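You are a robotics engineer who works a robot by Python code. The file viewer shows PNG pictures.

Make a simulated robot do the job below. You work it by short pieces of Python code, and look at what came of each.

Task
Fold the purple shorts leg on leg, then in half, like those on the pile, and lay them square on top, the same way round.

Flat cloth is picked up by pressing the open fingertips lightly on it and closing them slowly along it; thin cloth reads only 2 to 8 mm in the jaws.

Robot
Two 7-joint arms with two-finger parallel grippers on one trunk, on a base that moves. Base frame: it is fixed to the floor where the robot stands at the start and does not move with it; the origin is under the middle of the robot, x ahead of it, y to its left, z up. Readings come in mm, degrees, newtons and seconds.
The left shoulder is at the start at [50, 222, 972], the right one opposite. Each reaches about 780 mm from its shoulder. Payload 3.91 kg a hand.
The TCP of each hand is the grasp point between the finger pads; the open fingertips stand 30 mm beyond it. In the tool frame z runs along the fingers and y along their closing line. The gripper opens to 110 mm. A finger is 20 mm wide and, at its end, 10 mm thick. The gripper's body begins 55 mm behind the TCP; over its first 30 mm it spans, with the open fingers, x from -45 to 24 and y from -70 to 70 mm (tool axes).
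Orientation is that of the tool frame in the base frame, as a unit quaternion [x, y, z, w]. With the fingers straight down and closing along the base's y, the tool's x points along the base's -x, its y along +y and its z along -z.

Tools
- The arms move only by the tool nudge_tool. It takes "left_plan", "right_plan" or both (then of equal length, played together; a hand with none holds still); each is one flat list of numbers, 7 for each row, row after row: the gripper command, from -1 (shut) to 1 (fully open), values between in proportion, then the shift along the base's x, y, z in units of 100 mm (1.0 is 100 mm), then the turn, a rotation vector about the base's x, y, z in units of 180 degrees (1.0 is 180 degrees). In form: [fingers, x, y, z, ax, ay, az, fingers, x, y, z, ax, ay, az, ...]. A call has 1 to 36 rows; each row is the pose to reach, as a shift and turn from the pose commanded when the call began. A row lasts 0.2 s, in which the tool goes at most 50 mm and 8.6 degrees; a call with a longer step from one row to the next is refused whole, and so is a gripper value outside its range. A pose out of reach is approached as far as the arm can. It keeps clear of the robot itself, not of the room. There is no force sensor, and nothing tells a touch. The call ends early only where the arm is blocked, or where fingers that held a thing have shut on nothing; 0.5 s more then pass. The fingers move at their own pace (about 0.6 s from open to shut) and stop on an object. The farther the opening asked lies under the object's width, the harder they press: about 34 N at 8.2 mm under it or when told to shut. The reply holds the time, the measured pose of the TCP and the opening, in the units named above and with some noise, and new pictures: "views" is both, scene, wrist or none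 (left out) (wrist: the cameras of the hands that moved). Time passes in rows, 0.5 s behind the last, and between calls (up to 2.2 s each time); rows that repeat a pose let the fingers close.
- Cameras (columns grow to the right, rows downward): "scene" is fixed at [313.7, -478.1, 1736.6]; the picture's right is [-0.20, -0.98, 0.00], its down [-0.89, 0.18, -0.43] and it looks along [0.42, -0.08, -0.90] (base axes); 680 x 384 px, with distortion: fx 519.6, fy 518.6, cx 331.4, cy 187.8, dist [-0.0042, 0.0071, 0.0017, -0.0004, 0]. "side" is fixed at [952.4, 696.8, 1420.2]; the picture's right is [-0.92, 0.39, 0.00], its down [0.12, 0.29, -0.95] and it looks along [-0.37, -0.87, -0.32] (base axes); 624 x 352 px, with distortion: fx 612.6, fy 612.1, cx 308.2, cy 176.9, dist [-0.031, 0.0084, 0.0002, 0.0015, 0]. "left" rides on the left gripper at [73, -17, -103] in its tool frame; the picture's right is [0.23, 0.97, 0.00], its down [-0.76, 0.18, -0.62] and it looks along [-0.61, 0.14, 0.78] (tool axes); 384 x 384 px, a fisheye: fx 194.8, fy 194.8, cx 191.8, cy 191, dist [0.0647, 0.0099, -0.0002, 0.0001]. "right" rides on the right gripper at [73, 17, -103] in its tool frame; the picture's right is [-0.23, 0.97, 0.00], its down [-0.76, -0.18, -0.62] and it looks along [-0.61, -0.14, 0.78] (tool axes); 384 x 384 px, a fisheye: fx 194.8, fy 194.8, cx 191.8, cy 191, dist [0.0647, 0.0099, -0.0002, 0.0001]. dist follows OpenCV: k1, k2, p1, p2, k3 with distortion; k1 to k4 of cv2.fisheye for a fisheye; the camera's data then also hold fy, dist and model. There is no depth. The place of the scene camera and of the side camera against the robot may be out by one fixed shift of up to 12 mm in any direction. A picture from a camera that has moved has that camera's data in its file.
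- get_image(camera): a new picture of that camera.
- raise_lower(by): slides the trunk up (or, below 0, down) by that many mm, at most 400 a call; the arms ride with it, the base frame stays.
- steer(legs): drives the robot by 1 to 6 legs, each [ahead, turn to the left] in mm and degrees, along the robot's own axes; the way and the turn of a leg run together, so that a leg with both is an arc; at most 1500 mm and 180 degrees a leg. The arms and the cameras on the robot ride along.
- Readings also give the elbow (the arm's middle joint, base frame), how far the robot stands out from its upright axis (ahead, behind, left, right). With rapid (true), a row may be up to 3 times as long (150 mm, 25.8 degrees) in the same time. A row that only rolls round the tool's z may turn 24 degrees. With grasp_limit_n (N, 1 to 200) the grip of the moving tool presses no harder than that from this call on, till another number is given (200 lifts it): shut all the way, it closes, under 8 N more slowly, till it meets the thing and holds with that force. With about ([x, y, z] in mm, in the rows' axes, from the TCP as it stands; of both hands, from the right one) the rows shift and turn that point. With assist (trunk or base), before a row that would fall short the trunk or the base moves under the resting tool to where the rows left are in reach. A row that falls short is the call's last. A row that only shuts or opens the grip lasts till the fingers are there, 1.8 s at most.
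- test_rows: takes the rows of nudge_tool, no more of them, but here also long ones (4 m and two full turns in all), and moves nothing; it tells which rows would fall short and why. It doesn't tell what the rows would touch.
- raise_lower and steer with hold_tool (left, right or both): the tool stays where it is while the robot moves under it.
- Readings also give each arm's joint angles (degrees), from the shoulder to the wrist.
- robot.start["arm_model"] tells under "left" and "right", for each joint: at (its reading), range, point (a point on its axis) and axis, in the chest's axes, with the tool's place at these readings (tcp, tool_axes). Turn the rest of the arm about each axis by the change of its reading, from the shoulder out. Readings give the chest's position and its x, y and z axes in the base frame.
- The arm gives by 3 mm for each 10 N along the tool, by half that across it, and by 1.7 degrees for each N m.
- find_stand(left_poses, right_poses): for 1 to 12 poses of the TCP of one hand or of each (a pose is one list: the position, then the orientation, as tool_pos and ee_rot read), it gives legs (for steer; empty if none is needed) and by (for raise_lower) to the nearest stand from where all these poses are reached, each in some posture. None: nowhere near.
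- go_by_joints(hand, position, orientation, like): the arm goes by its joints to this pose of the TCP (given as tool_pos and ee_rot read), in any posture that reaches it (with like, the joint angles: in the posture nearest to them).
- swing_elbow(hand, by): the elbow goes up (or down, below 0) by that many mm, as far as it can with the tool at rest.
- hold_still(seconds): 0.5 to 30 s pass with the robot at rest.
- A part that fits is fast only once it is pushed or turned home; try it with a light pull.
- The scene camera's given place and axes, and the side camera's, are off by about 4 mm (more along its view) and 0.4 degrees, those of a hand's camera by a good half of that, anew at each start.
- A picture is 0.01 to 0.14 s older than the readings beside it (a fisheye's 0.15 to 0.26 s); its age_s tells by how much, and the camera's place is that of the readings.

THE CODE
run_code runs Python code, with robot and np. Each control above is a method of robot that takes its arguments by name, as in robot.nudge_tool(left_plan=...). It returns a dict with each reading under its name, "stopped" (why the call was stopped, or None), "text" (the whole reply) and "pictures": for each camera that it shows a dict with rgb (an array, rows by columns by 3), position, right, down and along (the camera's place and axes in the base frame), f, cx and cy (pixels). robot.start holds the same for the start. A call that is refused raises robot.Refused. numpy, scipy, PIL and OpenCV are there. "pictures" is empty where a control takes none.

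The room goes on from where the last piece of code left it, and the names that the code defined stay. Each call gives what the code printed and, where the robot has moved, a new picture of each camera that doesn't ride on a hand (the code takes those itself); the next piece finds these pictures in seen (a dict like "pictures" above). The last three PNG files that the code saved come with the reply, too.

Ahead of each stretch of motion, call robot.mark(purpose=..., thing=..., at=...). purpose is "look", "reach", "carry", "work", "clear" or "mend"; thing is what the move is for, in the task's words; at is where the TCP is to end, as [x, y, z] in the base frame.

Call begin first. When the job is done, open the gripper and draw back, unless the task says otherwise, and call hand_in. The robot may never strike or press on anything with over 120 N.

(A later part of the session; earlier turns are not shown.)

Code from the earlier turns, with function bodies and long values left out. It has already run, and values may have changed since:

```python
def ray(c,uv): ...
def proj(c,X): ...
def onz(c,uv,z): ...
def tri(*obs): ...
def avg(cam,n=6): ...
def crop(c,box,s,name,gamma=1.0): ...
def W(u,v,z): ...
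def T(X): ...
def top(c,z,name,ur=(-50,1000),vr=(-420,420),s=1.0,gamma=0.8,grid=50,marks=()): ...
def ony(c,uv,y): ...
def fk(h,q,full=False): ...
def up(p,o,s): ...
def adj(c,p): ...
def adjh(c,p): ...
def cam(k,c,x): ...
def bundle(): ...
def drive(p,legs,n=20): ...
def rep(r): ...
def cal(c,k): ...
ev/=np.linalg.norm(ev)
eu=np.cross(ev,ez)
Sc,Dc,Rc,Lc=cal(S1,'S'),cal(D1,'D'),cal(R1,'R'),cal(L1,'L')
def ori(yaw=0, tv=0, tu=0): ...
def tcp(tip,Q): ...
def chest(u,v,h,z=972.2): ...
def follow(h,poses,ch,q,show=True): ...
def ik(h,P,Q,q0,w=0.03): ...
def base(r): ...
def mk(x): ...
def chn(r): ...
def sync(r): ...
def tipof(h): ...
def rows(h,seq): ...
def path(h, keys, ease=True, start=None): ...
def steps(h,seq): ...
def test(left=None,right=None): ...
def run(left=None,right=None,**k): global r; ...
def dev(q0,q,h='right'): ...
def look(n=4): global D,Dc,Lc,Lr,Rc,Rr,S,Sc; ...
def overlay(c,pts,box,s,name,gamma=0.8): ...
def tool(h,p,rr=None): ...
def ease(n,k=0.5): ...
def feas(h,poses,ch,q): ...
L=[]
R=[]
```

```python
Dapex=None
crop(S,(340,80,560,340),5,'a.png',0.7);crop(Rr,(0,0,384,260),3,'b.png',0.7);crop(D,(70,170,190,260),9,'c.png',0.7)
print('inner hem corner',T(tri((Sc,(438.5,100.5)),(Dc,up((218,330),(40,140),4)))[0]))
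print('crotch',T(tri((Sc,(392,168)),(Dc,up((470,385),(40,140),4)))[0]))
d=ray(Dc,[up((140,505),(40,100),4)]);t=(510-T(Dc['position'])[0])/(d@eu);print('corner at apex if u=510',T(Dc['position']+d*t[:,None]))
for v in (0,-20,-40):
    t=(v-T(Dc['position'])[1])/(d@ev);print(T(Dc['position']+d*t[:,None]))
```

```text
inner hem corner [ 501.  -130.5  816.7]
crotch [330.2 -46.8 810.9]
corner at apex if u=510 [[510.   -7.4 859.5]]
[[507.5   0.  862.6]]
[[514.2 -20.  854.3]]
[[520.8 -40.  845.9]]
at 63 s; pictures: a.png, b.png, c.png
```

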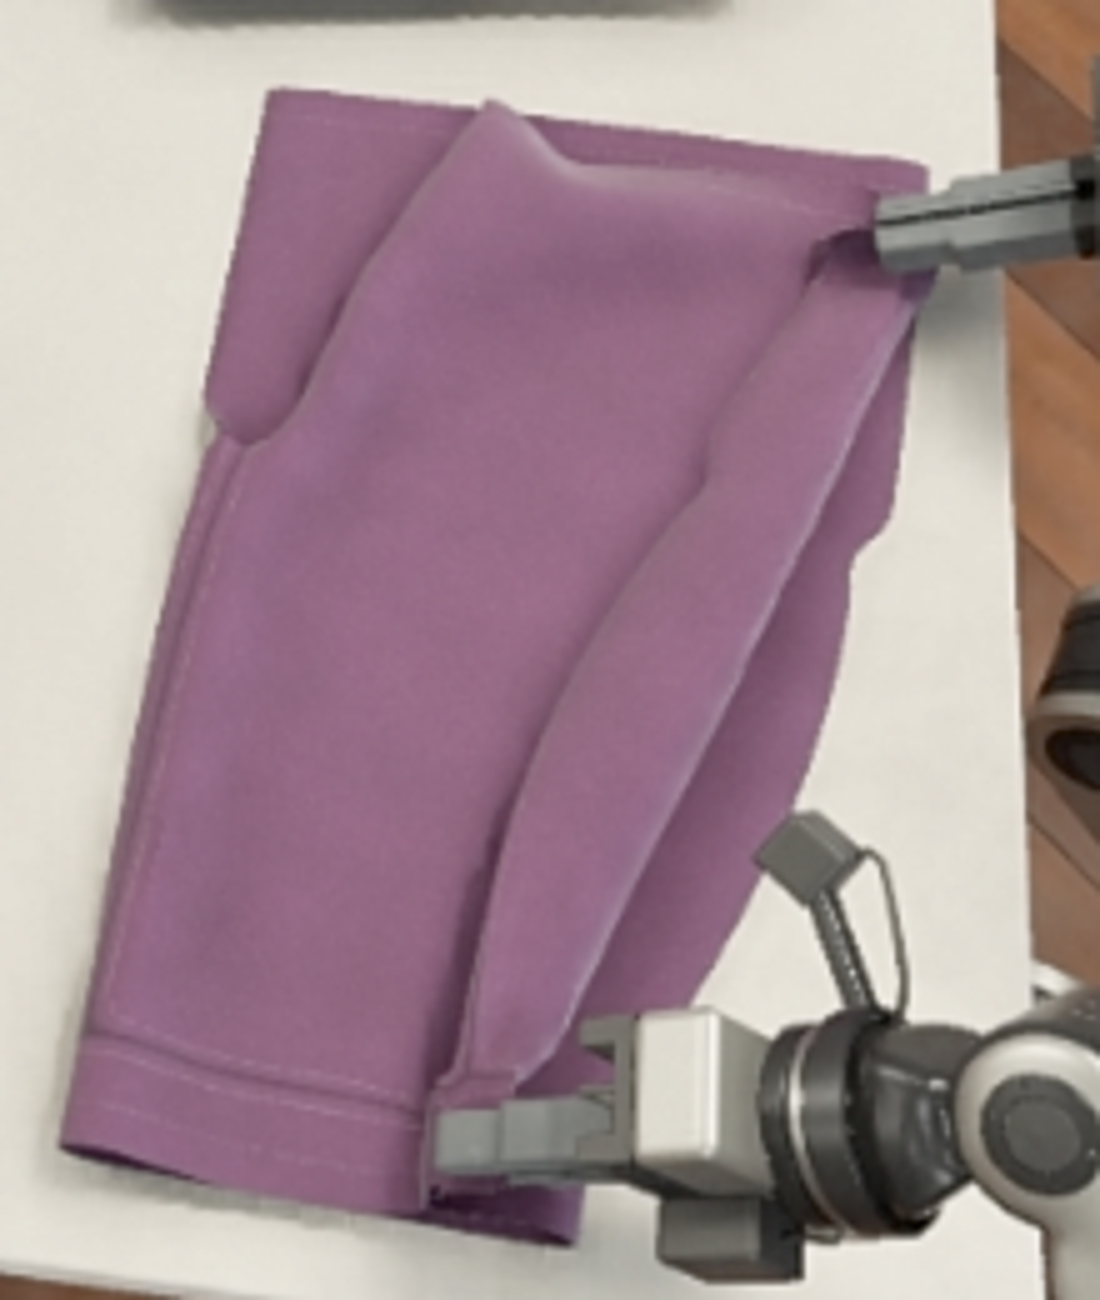

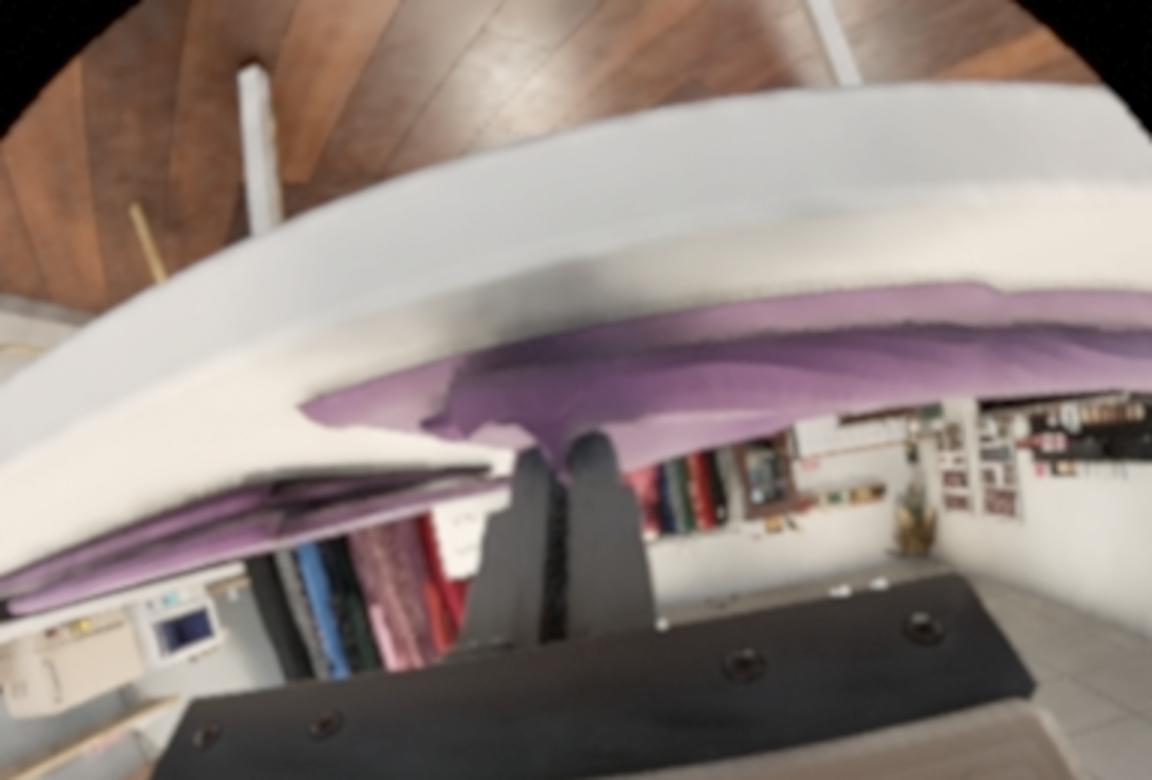

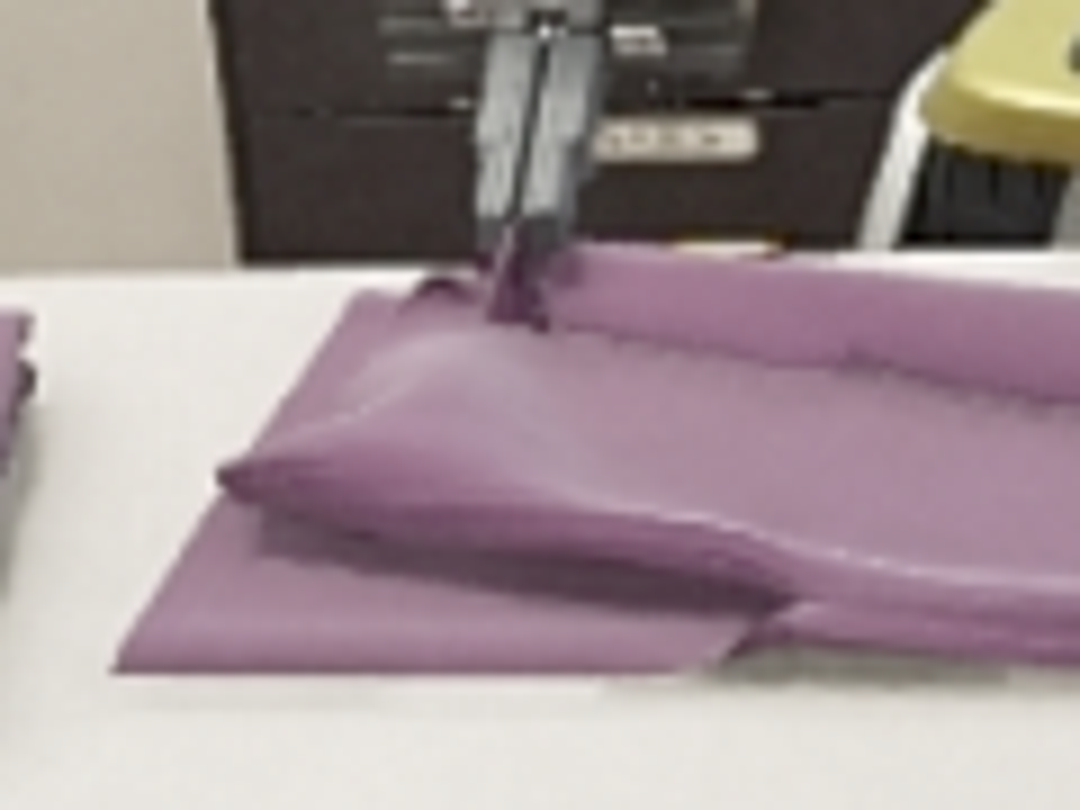

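```python
robot.mark(purpose='mend',thing='purple shorts, lay the left leg again',at=tcp((450,-240,832),ori(0,66)).round().tolist())
R=path('right',[(4,(449,-215,935),ori(0,62),0),(8,(451,-115,1025),ori(0,64),0),(13,(452,-22,1058),ori(0,66),0),(17,(452,-28,1022),ori(0,66),0)],ease=False)
L=path('left',[(4,(52,-108,880),ori(90,45),0),(8,(52,-58,922),ori(90,45),0),(13,(52,-10,936),ori(90,45),0),(17,(52,-18,926),ori(90,45),0)],ease=False)
test(L,R)
run(L,R)
look()
top(Sc,806,'a.png',ur=(-50,620),vr=(-400,150),s=1.7);crop(D,(40,100,320,280),4,'c.png',0.8)
```

```text
{'left': (np.float64(18.1), np.float64(0.0)), 'right': (np.float64(36.9), np.float64(0.5))}
every row is in reach
left tip [ 53.8 -17.2 925.2] cmd [ 52. -18. 926.] ang err 0.3 open 4.3 [130.0, 74.4, -116.5, 101.7, -110.6, 69.1, -40.7]
right tip [ 452.8  -27.5 1021.7] cmd [ 452.  -28. 1022.] ang err 0.3 open 3.4 [96.9, 5.5, -72.0, 69.3, 43.1, -62.0, 48.6]
t 66.9 stopped None chest z 971.6 ["left joints allow a turn about the tool's z of: [130.0, -210.0]", "right joints allow a turn about the tool's z of: [160.0, -240.0]"]
at 68 s; pictures: scene, side, a.png, c.png
```

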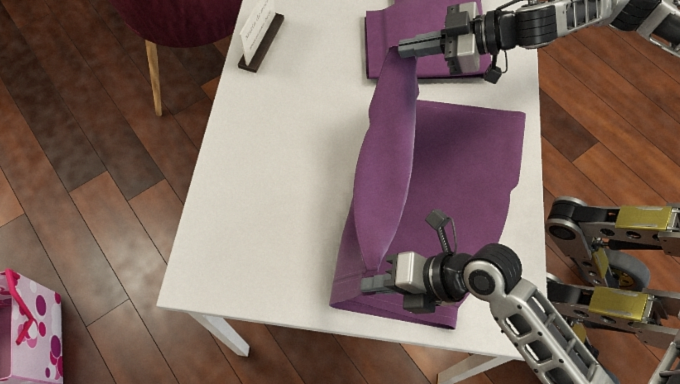

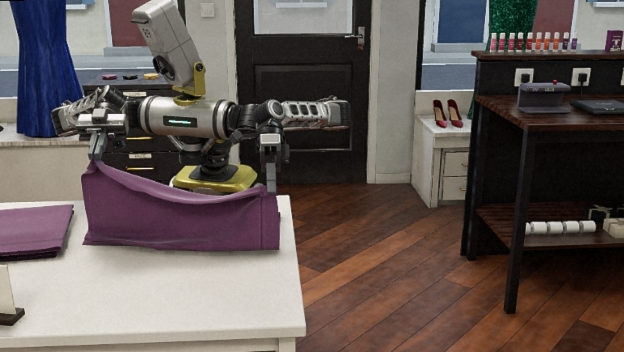

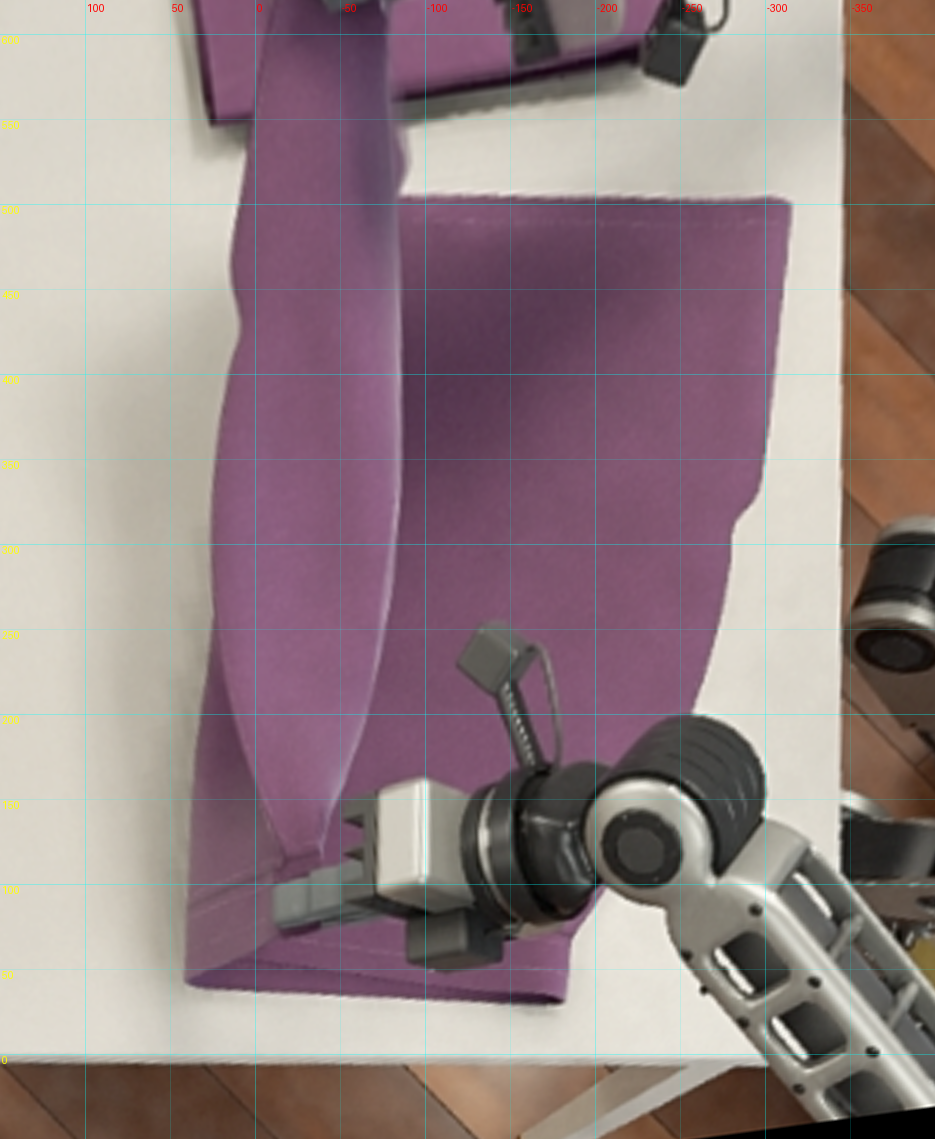

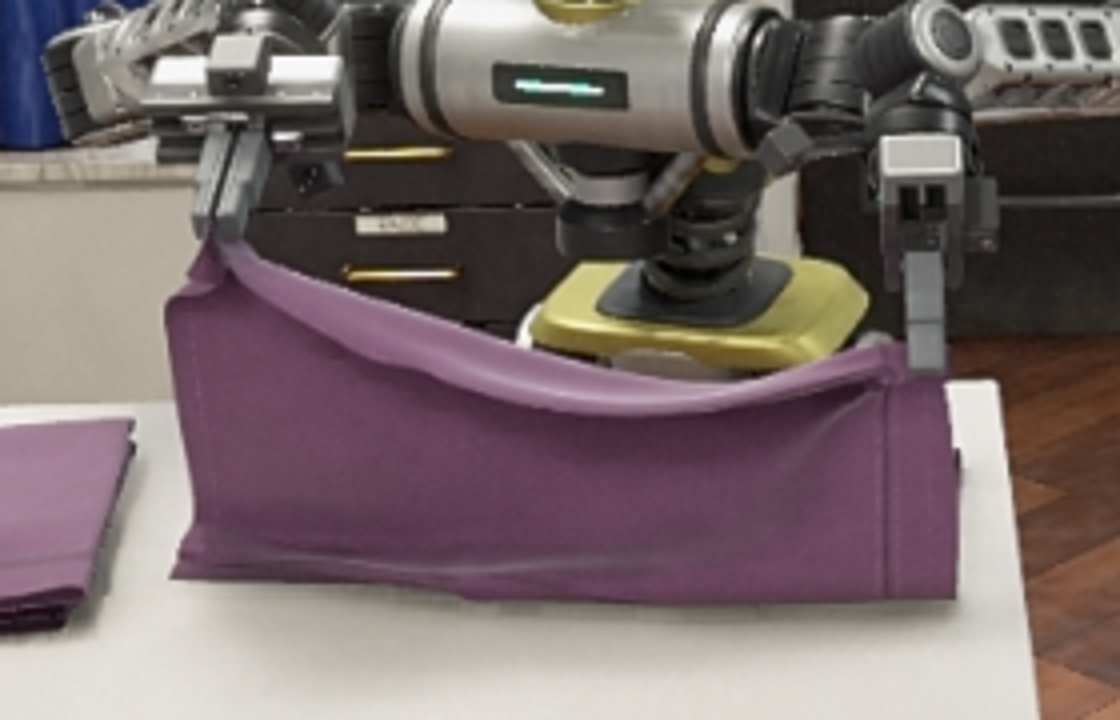

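```python
R=path('right',[(4,(452,-105,985),ori(0,66),0),(8,(452,-190,915),ori(0,66),0),(13,(451,-247,834),ori(0,66),0)])
L=path('left',[(4,(52,-58,905),ori(90,45),0),(8,(52,-98,870),ori(90,45),0),(13,(52,-126,830),ori(90,45),0)])
test(L,R)
run(L,R)
look()
top(Sc,812,'a.png',ur=(-50,620),vr=(-400,150),s=1.7);crop(Lr,(0,0,384,260),3,'b.png',0.7);crop(D,(40,140,320,280),4,'c.png',0.8)
```

```text
{'left': (np.float64(16.6), np.float64(0.0)), 'right': (np.float64(34.9), np.float64(0.0))}
every row is in reach
left tip [  53.1 -125.2  829.4] cmd [  52. -126.  830.] ang err 0.5 open 4.3 [123.6, 94.1, -119.4, 131.1, -128.0, 71.7, -27.5]
right tip [ 451.8 -247.1  834.3] cmd [ 451. -247.  834.] ang err 0.4 open 3.4 [73.6, 30.3, -86.2, 132.3, 11.4, -84.3, 80.5]
t 71.1 stopped None chest z 972.2 ["left joints allow a turn about the tool's z of: [140.0, -200.0]", "right joints allow a turn about the tool's z of: [160.0, -330.0]"]
at 71 s; pictures: scene, side, a.png, b.png, c.png
```

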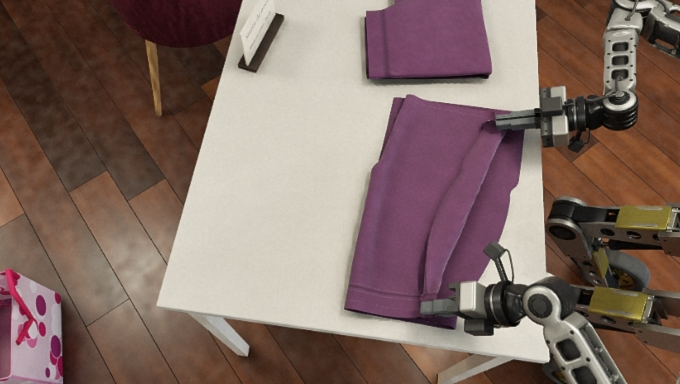

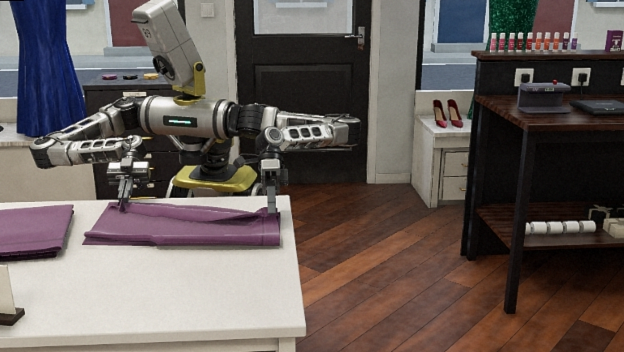

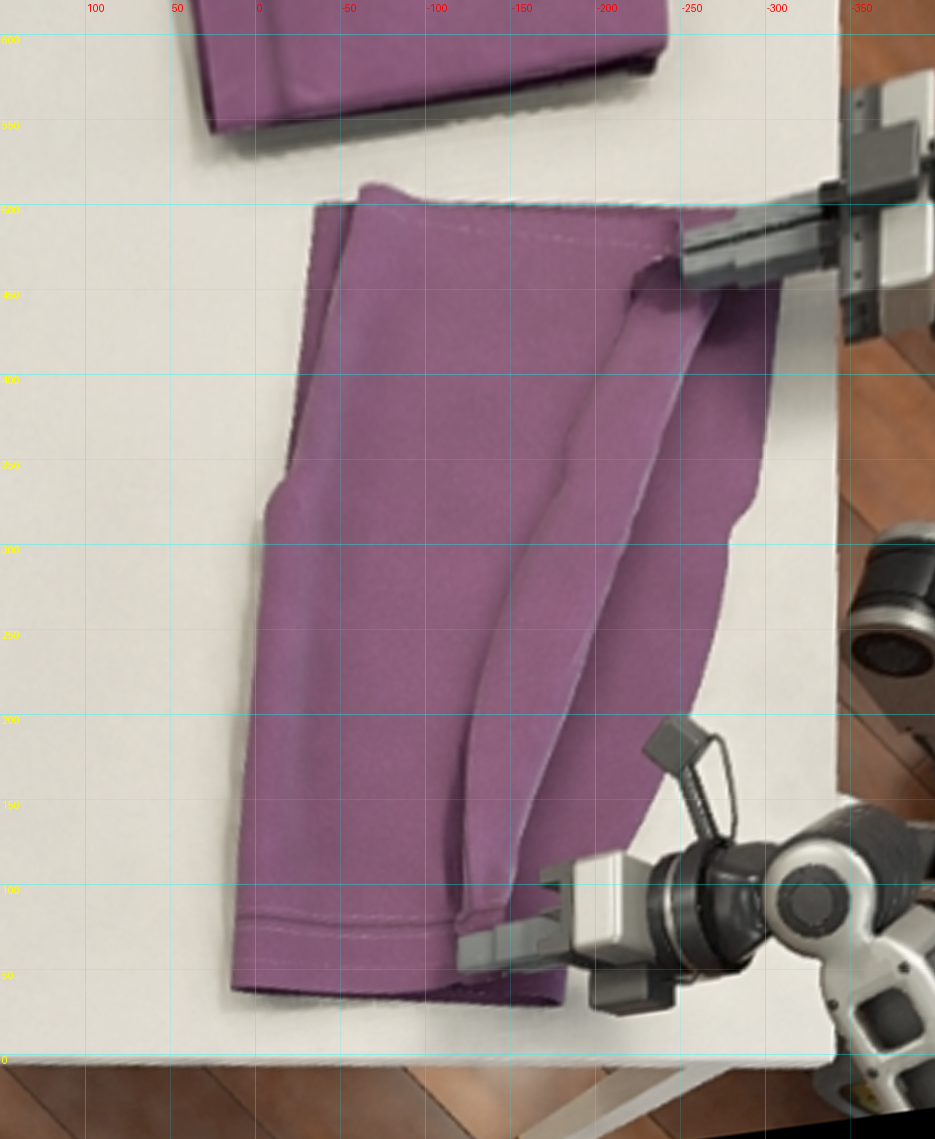

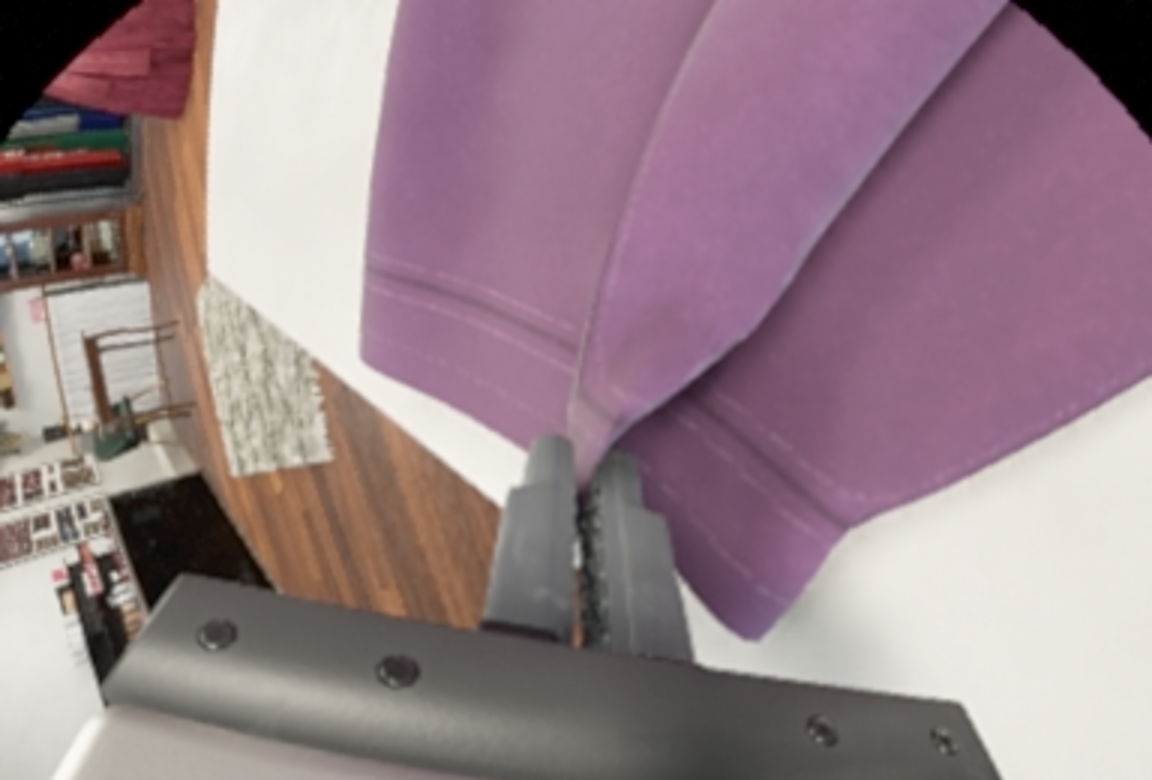

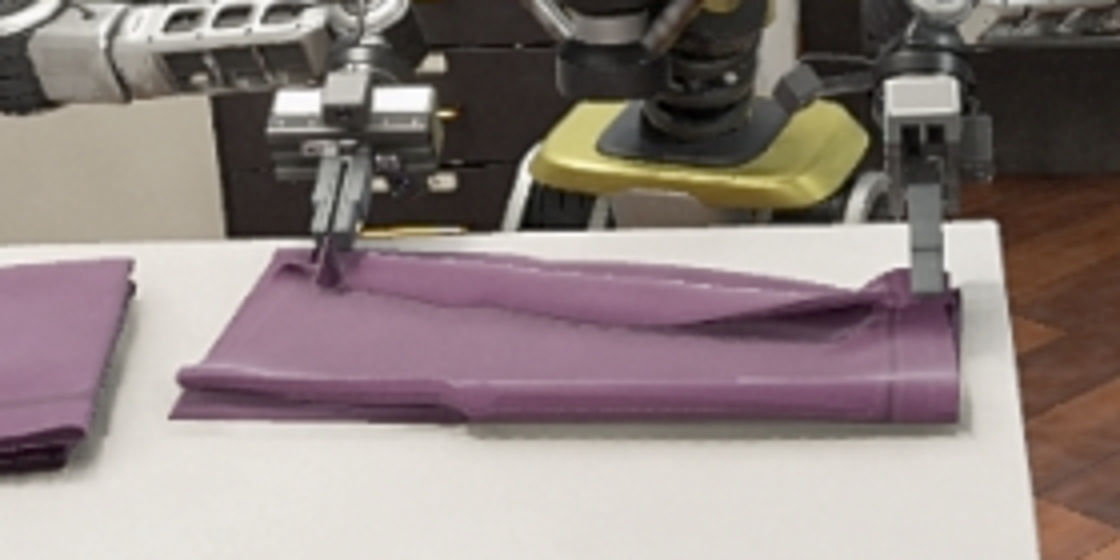

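```python
robot.mark(purpose='clear',thing='purple shorts',at=tcp((451,-285,875),ori(0,55)).round().tolist())
L=path('left',[(3,(52,-134,832),ori(90,42),30),(6,(52,-165,845),ori(90,35),40),(9,(58,-190,885),ori(90,28),40)],ease=False)
R=path('right',[(3,(459,-250,835),ori(0,65),36),(6,(462,-278,848),ori(0,58),52),(9,(458,-285,885),ori(0,48),52)],ease=False)
test(L,R)
run(L,R)
look()
top(Sc,812,'a.png',ur=(-50,620),vr=(-400,150),s=1.7);crop(Lr,(0,0,384,260),3,'b.png',0.7);crop(D,(40,140,320,280),4,'c.png',0.8)
```

```text
{'left': (np.float64(18.9), np.float64(2.3)), 'right': (np.float64(16.9), np.float64(3.3))}
every row is in reach
left tip [  59.1 -189.5  885.3] cmd [  58. -190.  885.] ang err 0.3 open 38.4 [131.3, 89.8, -106.6, 129.4, -98.2, 94.6, -32.8]
right tip [ 458.8 -285.4  885.1] cmd [ 458. -285.  885.] ang err 0.3 open 52.1 [85.1, 29.5, -71.6, 132.5, 49.8, -94.8, 74.4]
t 73.4 stopped None chest z 972.8 ["left joints allow a turn about the tool's z of: [140.0, -200.0]", "right joints allow a turn about the tool's z of: [120.0, -310.0]"]
at 73 s; pictures: scene, side, a.png, b.png, c.png
```

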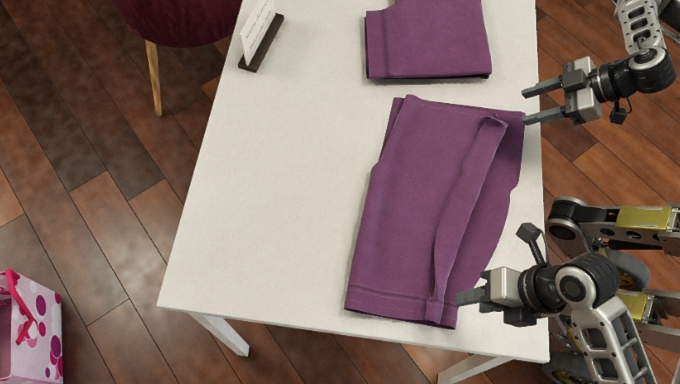

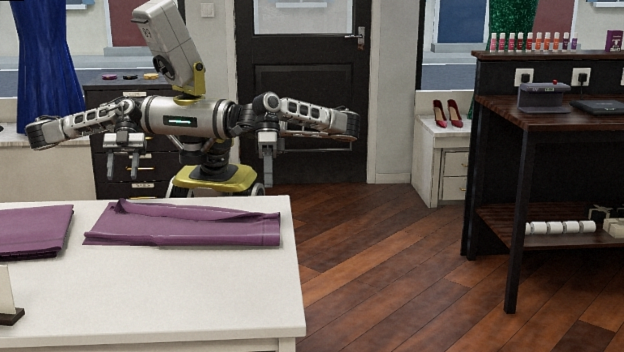

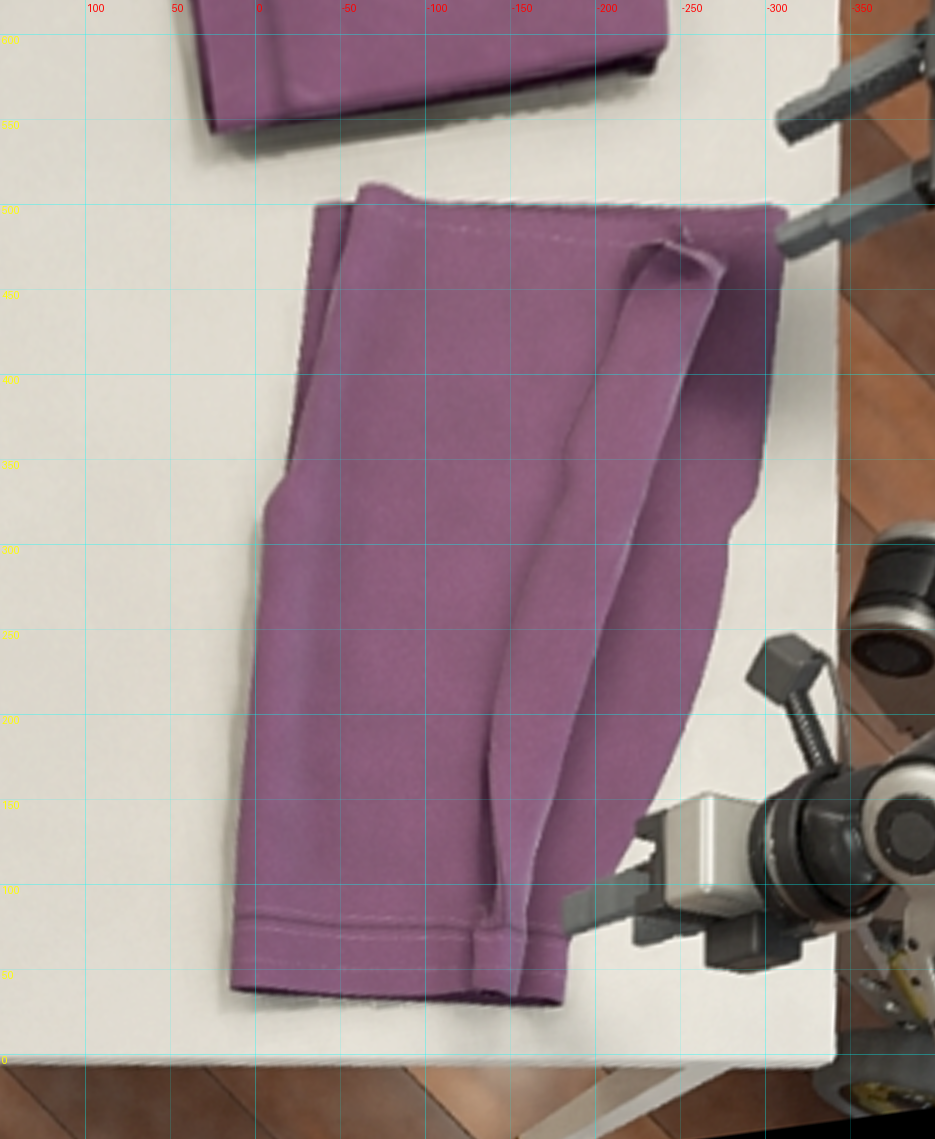

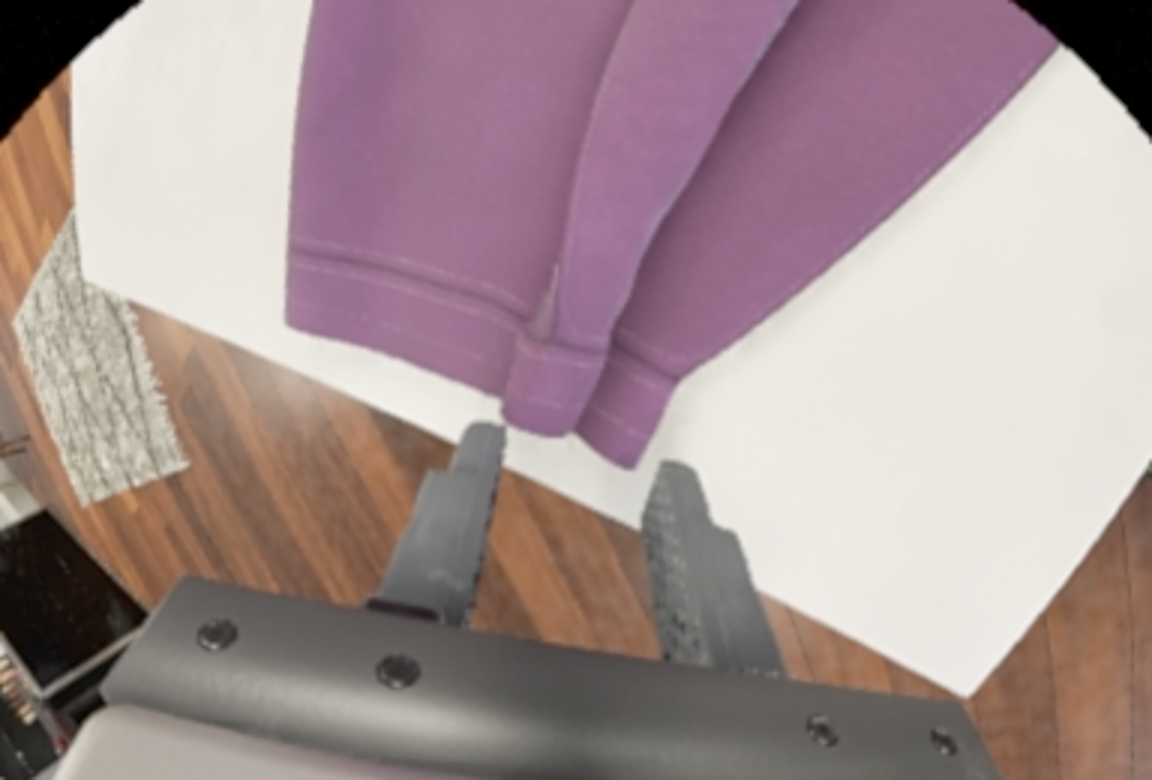

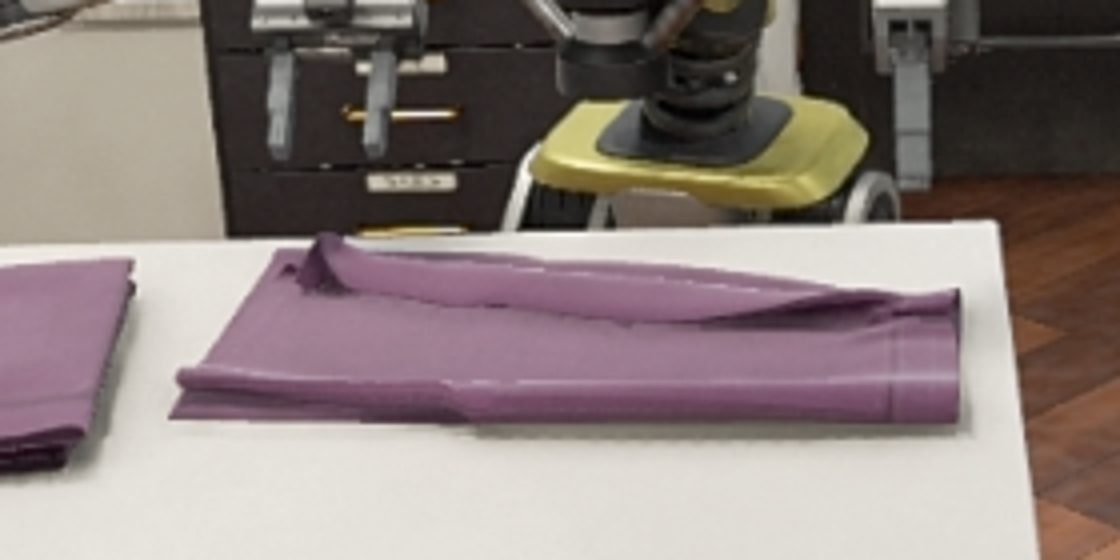

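```python
robot.mark(purpose='mend',thing='purple shorts, turned-back edge of the left leg',at=tcp((365,-322,816),ori(-20)).round().tolist())
L=path('left',[(7,(90,-135,875),ori(40,12),80),(12,(106,-104,838),ori(0,2),100),(15,(107,-104,811),ori(-5),100)])
R=path('right',[(7,(395,-200,872),ori(-10,24),80),(12,(360,-158,838),ori(-19,7),100),(15,(360,-158,811),ori(-20,4),100)])
test(L,R)
```

```text
{'left': (np.float64(14.5), np.float64(9.8)), 'right': (np.float64(20.0), np.float64(4.6))}
every row is in reach
at 73 s; pictures: scene, side
```

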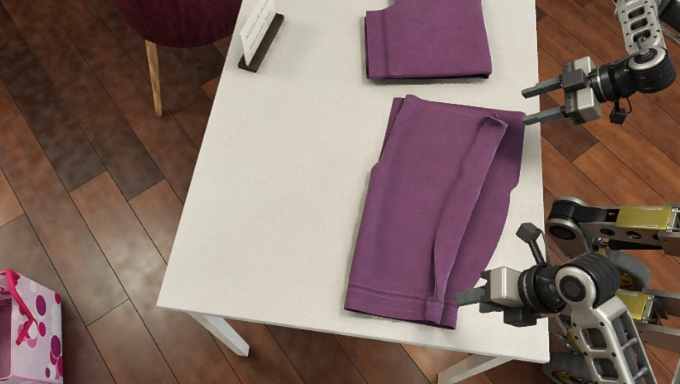

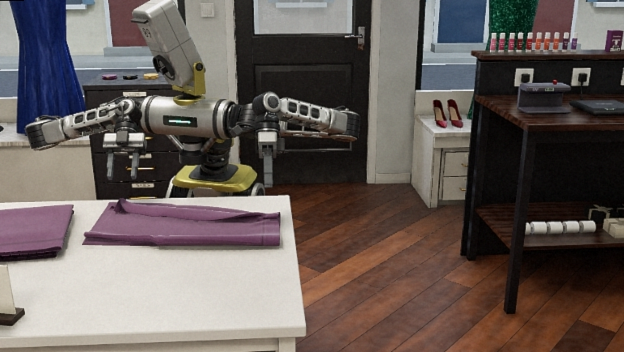

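```python
L=path('left',[(9,(90,-135,875),ori(42,12),80),(15,(106,-104,838),ori(4,2),100),(18,(107,-104,811),ori(-5),100)])
R=path('right',[(9,(395,-200,872),ori(-10,24),80),(15,(360,-158,838),ori(-19,7),100),(18,(360,-158,811),ori(-20,4),100)])
test(L,R)
run(L,R)
look()
crop(Rr,(0,0,384,260),3,'a.png',0.7);crop(Lr,(0,0,384,260),3,'b.png',0.7);crop(D,(40,140,320,280),4,'c.png',0.8)
```

```text
{'left': (np.float64(11.9), np.float64(7.8)), 'right': (np.float64(16.5), np.float64(3.8))}
every row is in reach
left tip [ 108.2 -103.3  811. ] cmd [ 107. -104.  811.] ang err 0.1 open 98.3 [116.3, 59.1, -116.3, 86.0, -76.6, 87.6, -141.2]
right tip [ 360.2 -158.2  811.3] cmd [ 360. -158.  811.] ang err 0.2 open 98.3 [89.2, -17.0, -70.8, 42.1, 72.2, -99.2, 56.5]
t 77.3 stopped None chest z 971.6 ["left joints allow a turn about the tool's z of: [30.0, -310.0]", "right joints allow a turn about the tool's z of: [120.0, -230.0]"]
at 77 s; pictures: scene, side, a.png, b.png, c.png
```

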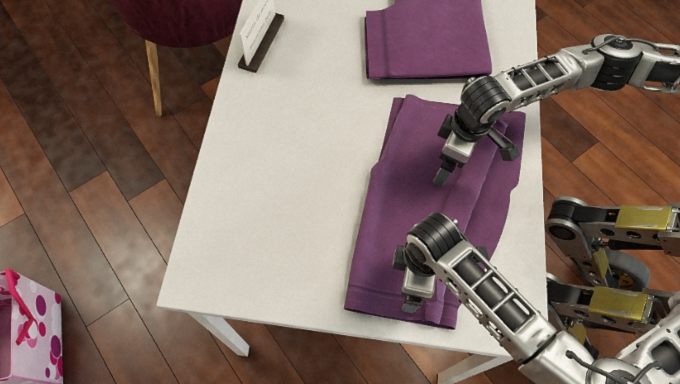

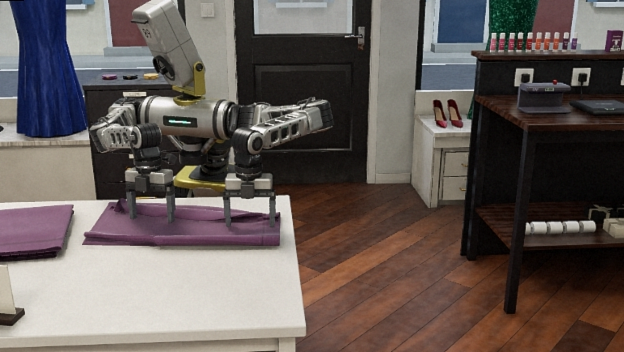

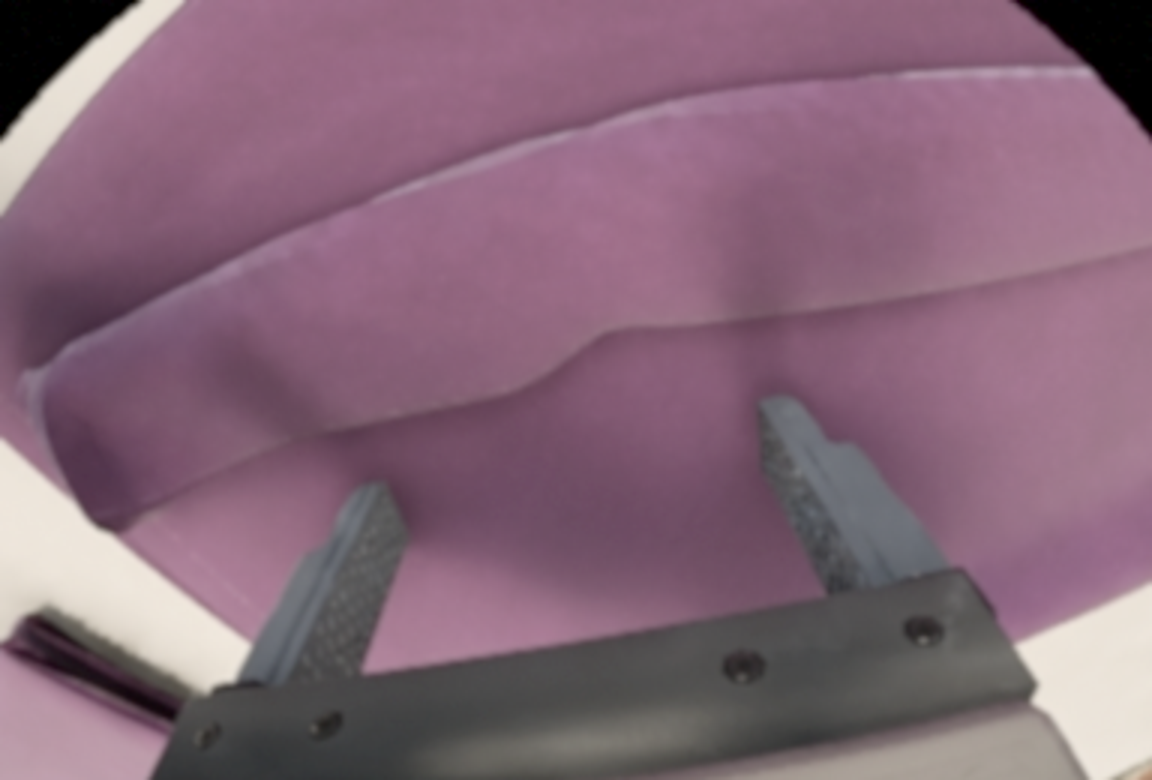

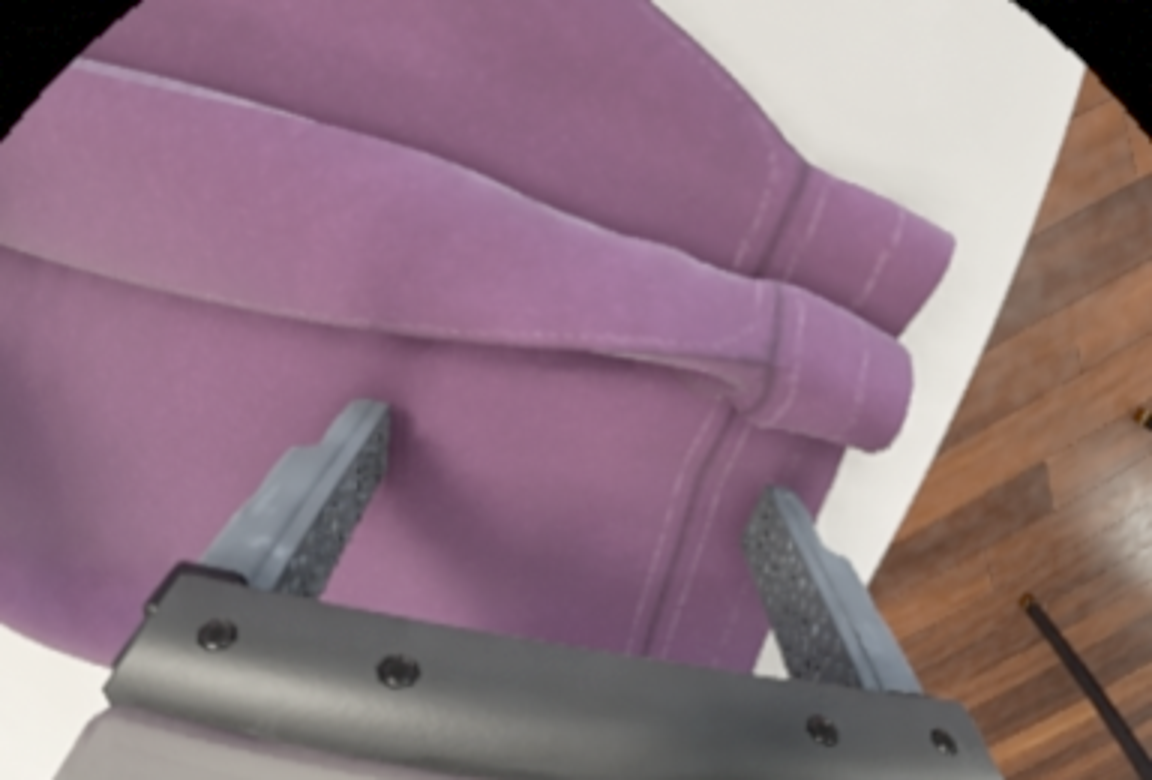

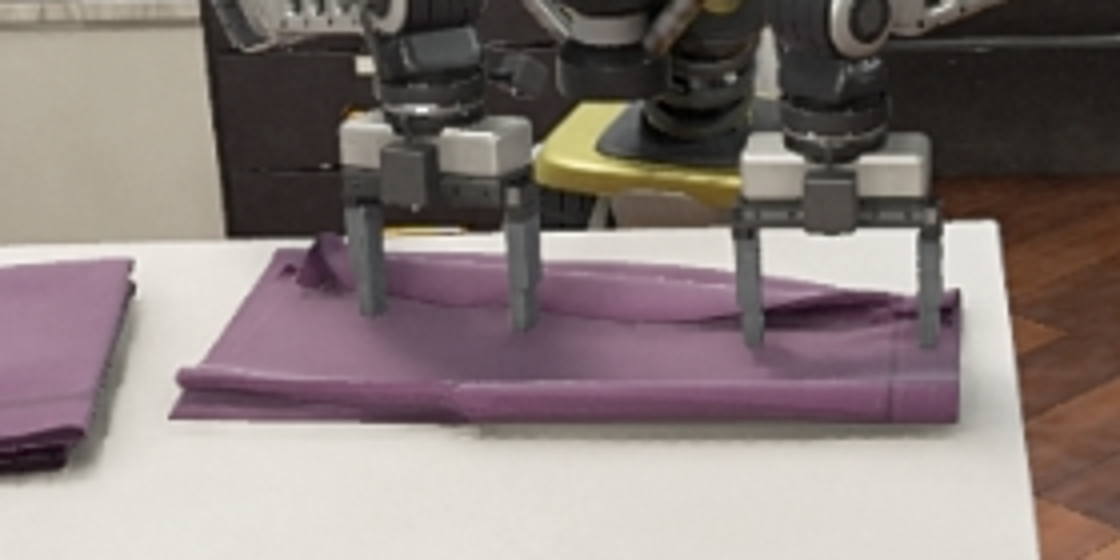

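```python
L=path('left',[(10,(105,-192,812),ori(-5),100)])
R=path('right',[(10,(360,-252,812),ori(-20,2),100)])
run(L,R)
look()
top(Sc,812,'a.png',ur=(-50,620),vr=(-400,150),s=1.7);crop(Lr,(0,0,384,260),3,'b.png',0.7);crop(D,(40,140,320,280),4,'c.png',0.8)
```

```text
left tip [ 106.6 -190.9  812.3] cmd [ 105. -192.  812.] ang err 0.3 open 98.3 [121.7, 71.2, -115.8, 110.1, -79.5, 90.8, -128.0]
right tip [ 361.4 -252.   812.5] cmd [ 360. -252.  812.] ang err 0.5 open 98.3 [88.7, -1.7, -76.7, 78.6, 83.9, -101.8, 79.4]
t 79.7 stopped None chest z 972.3 ["left joints allow a turn about the tool's z of: [40.0, -300.0]", "right joints allow a turn about the tool's z of: [90.0, -250.0]"]
at 80 s; pictures: scene, side, a.png, b.png, c.png
```

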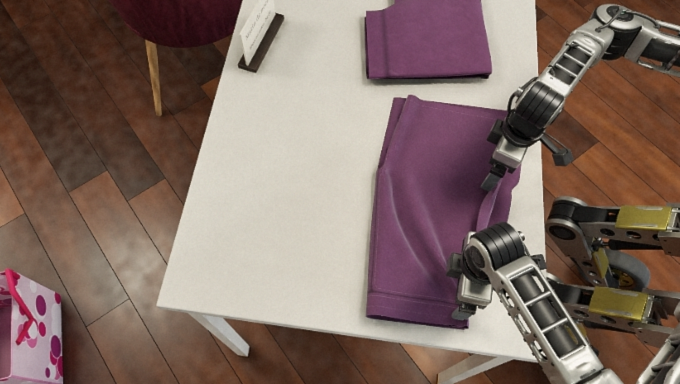

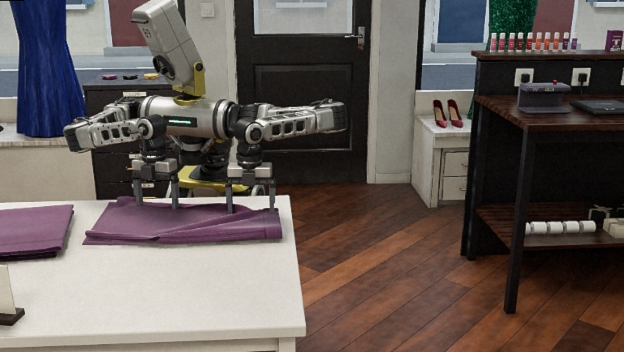

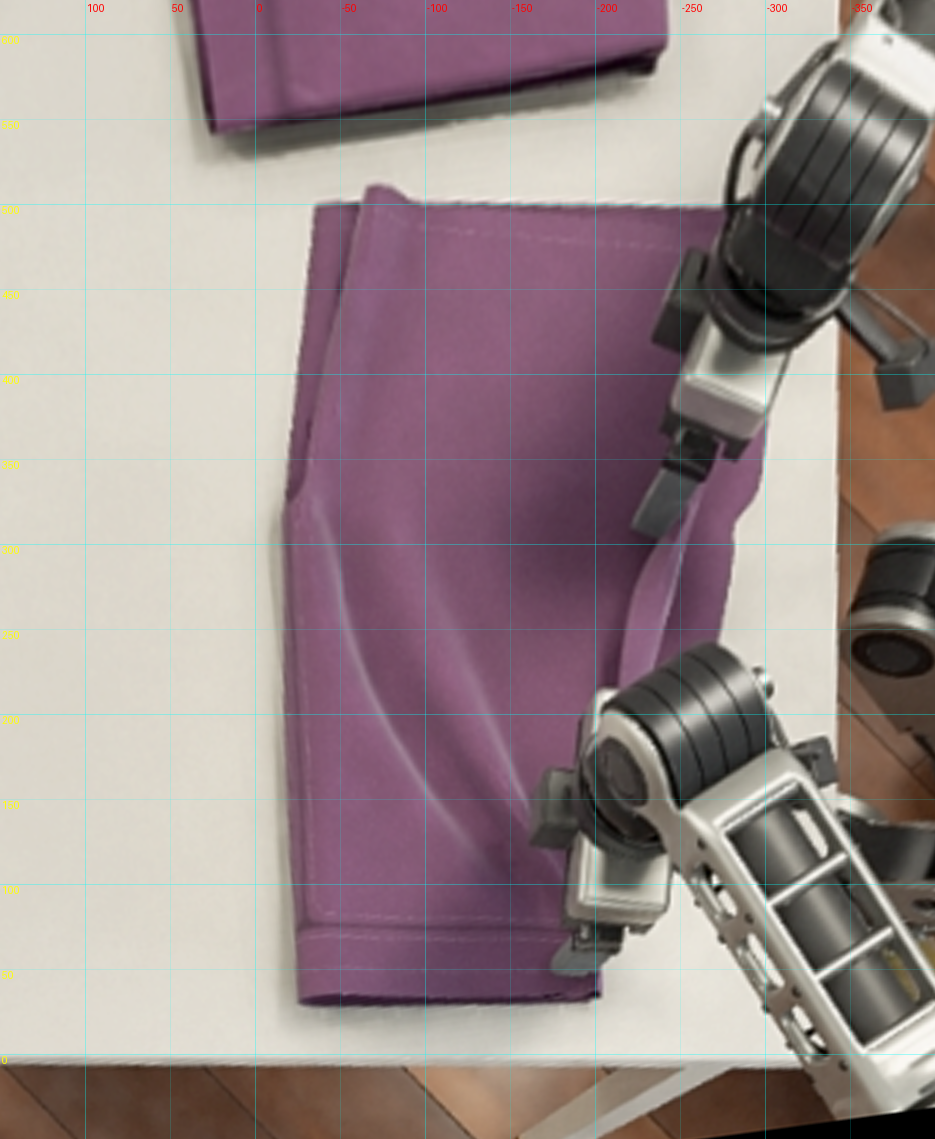

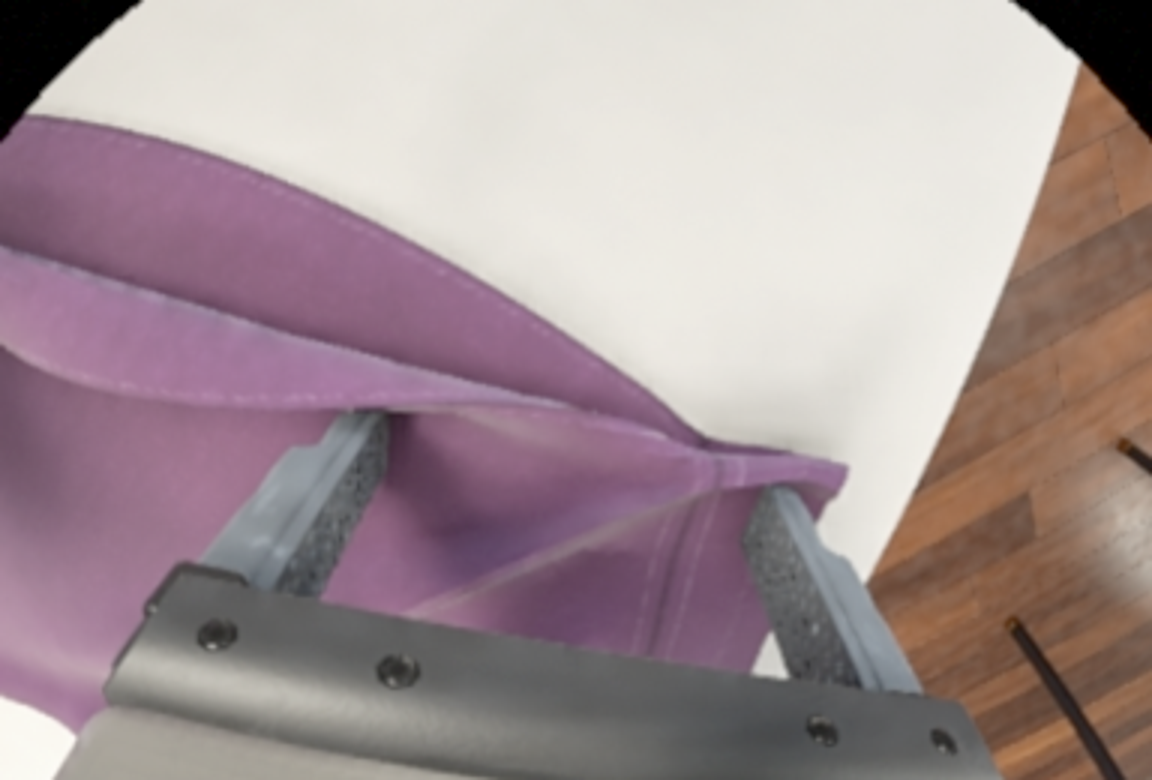

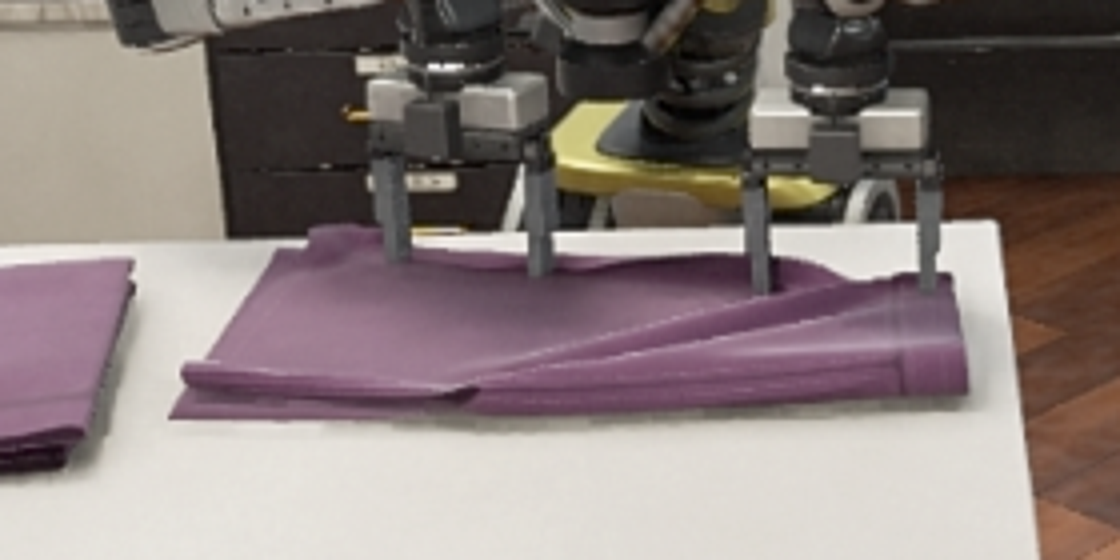

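```python
crop(Rr,(0,0,384,260),3,'a.png',0.7);crop(D,(100,180,300,250),6,'c.png',0.7);crop(S,(350,230,500,340),7,'b.png',0.7)
```

```text
at 80 s; pictures: a.png, c.png, b.png
```

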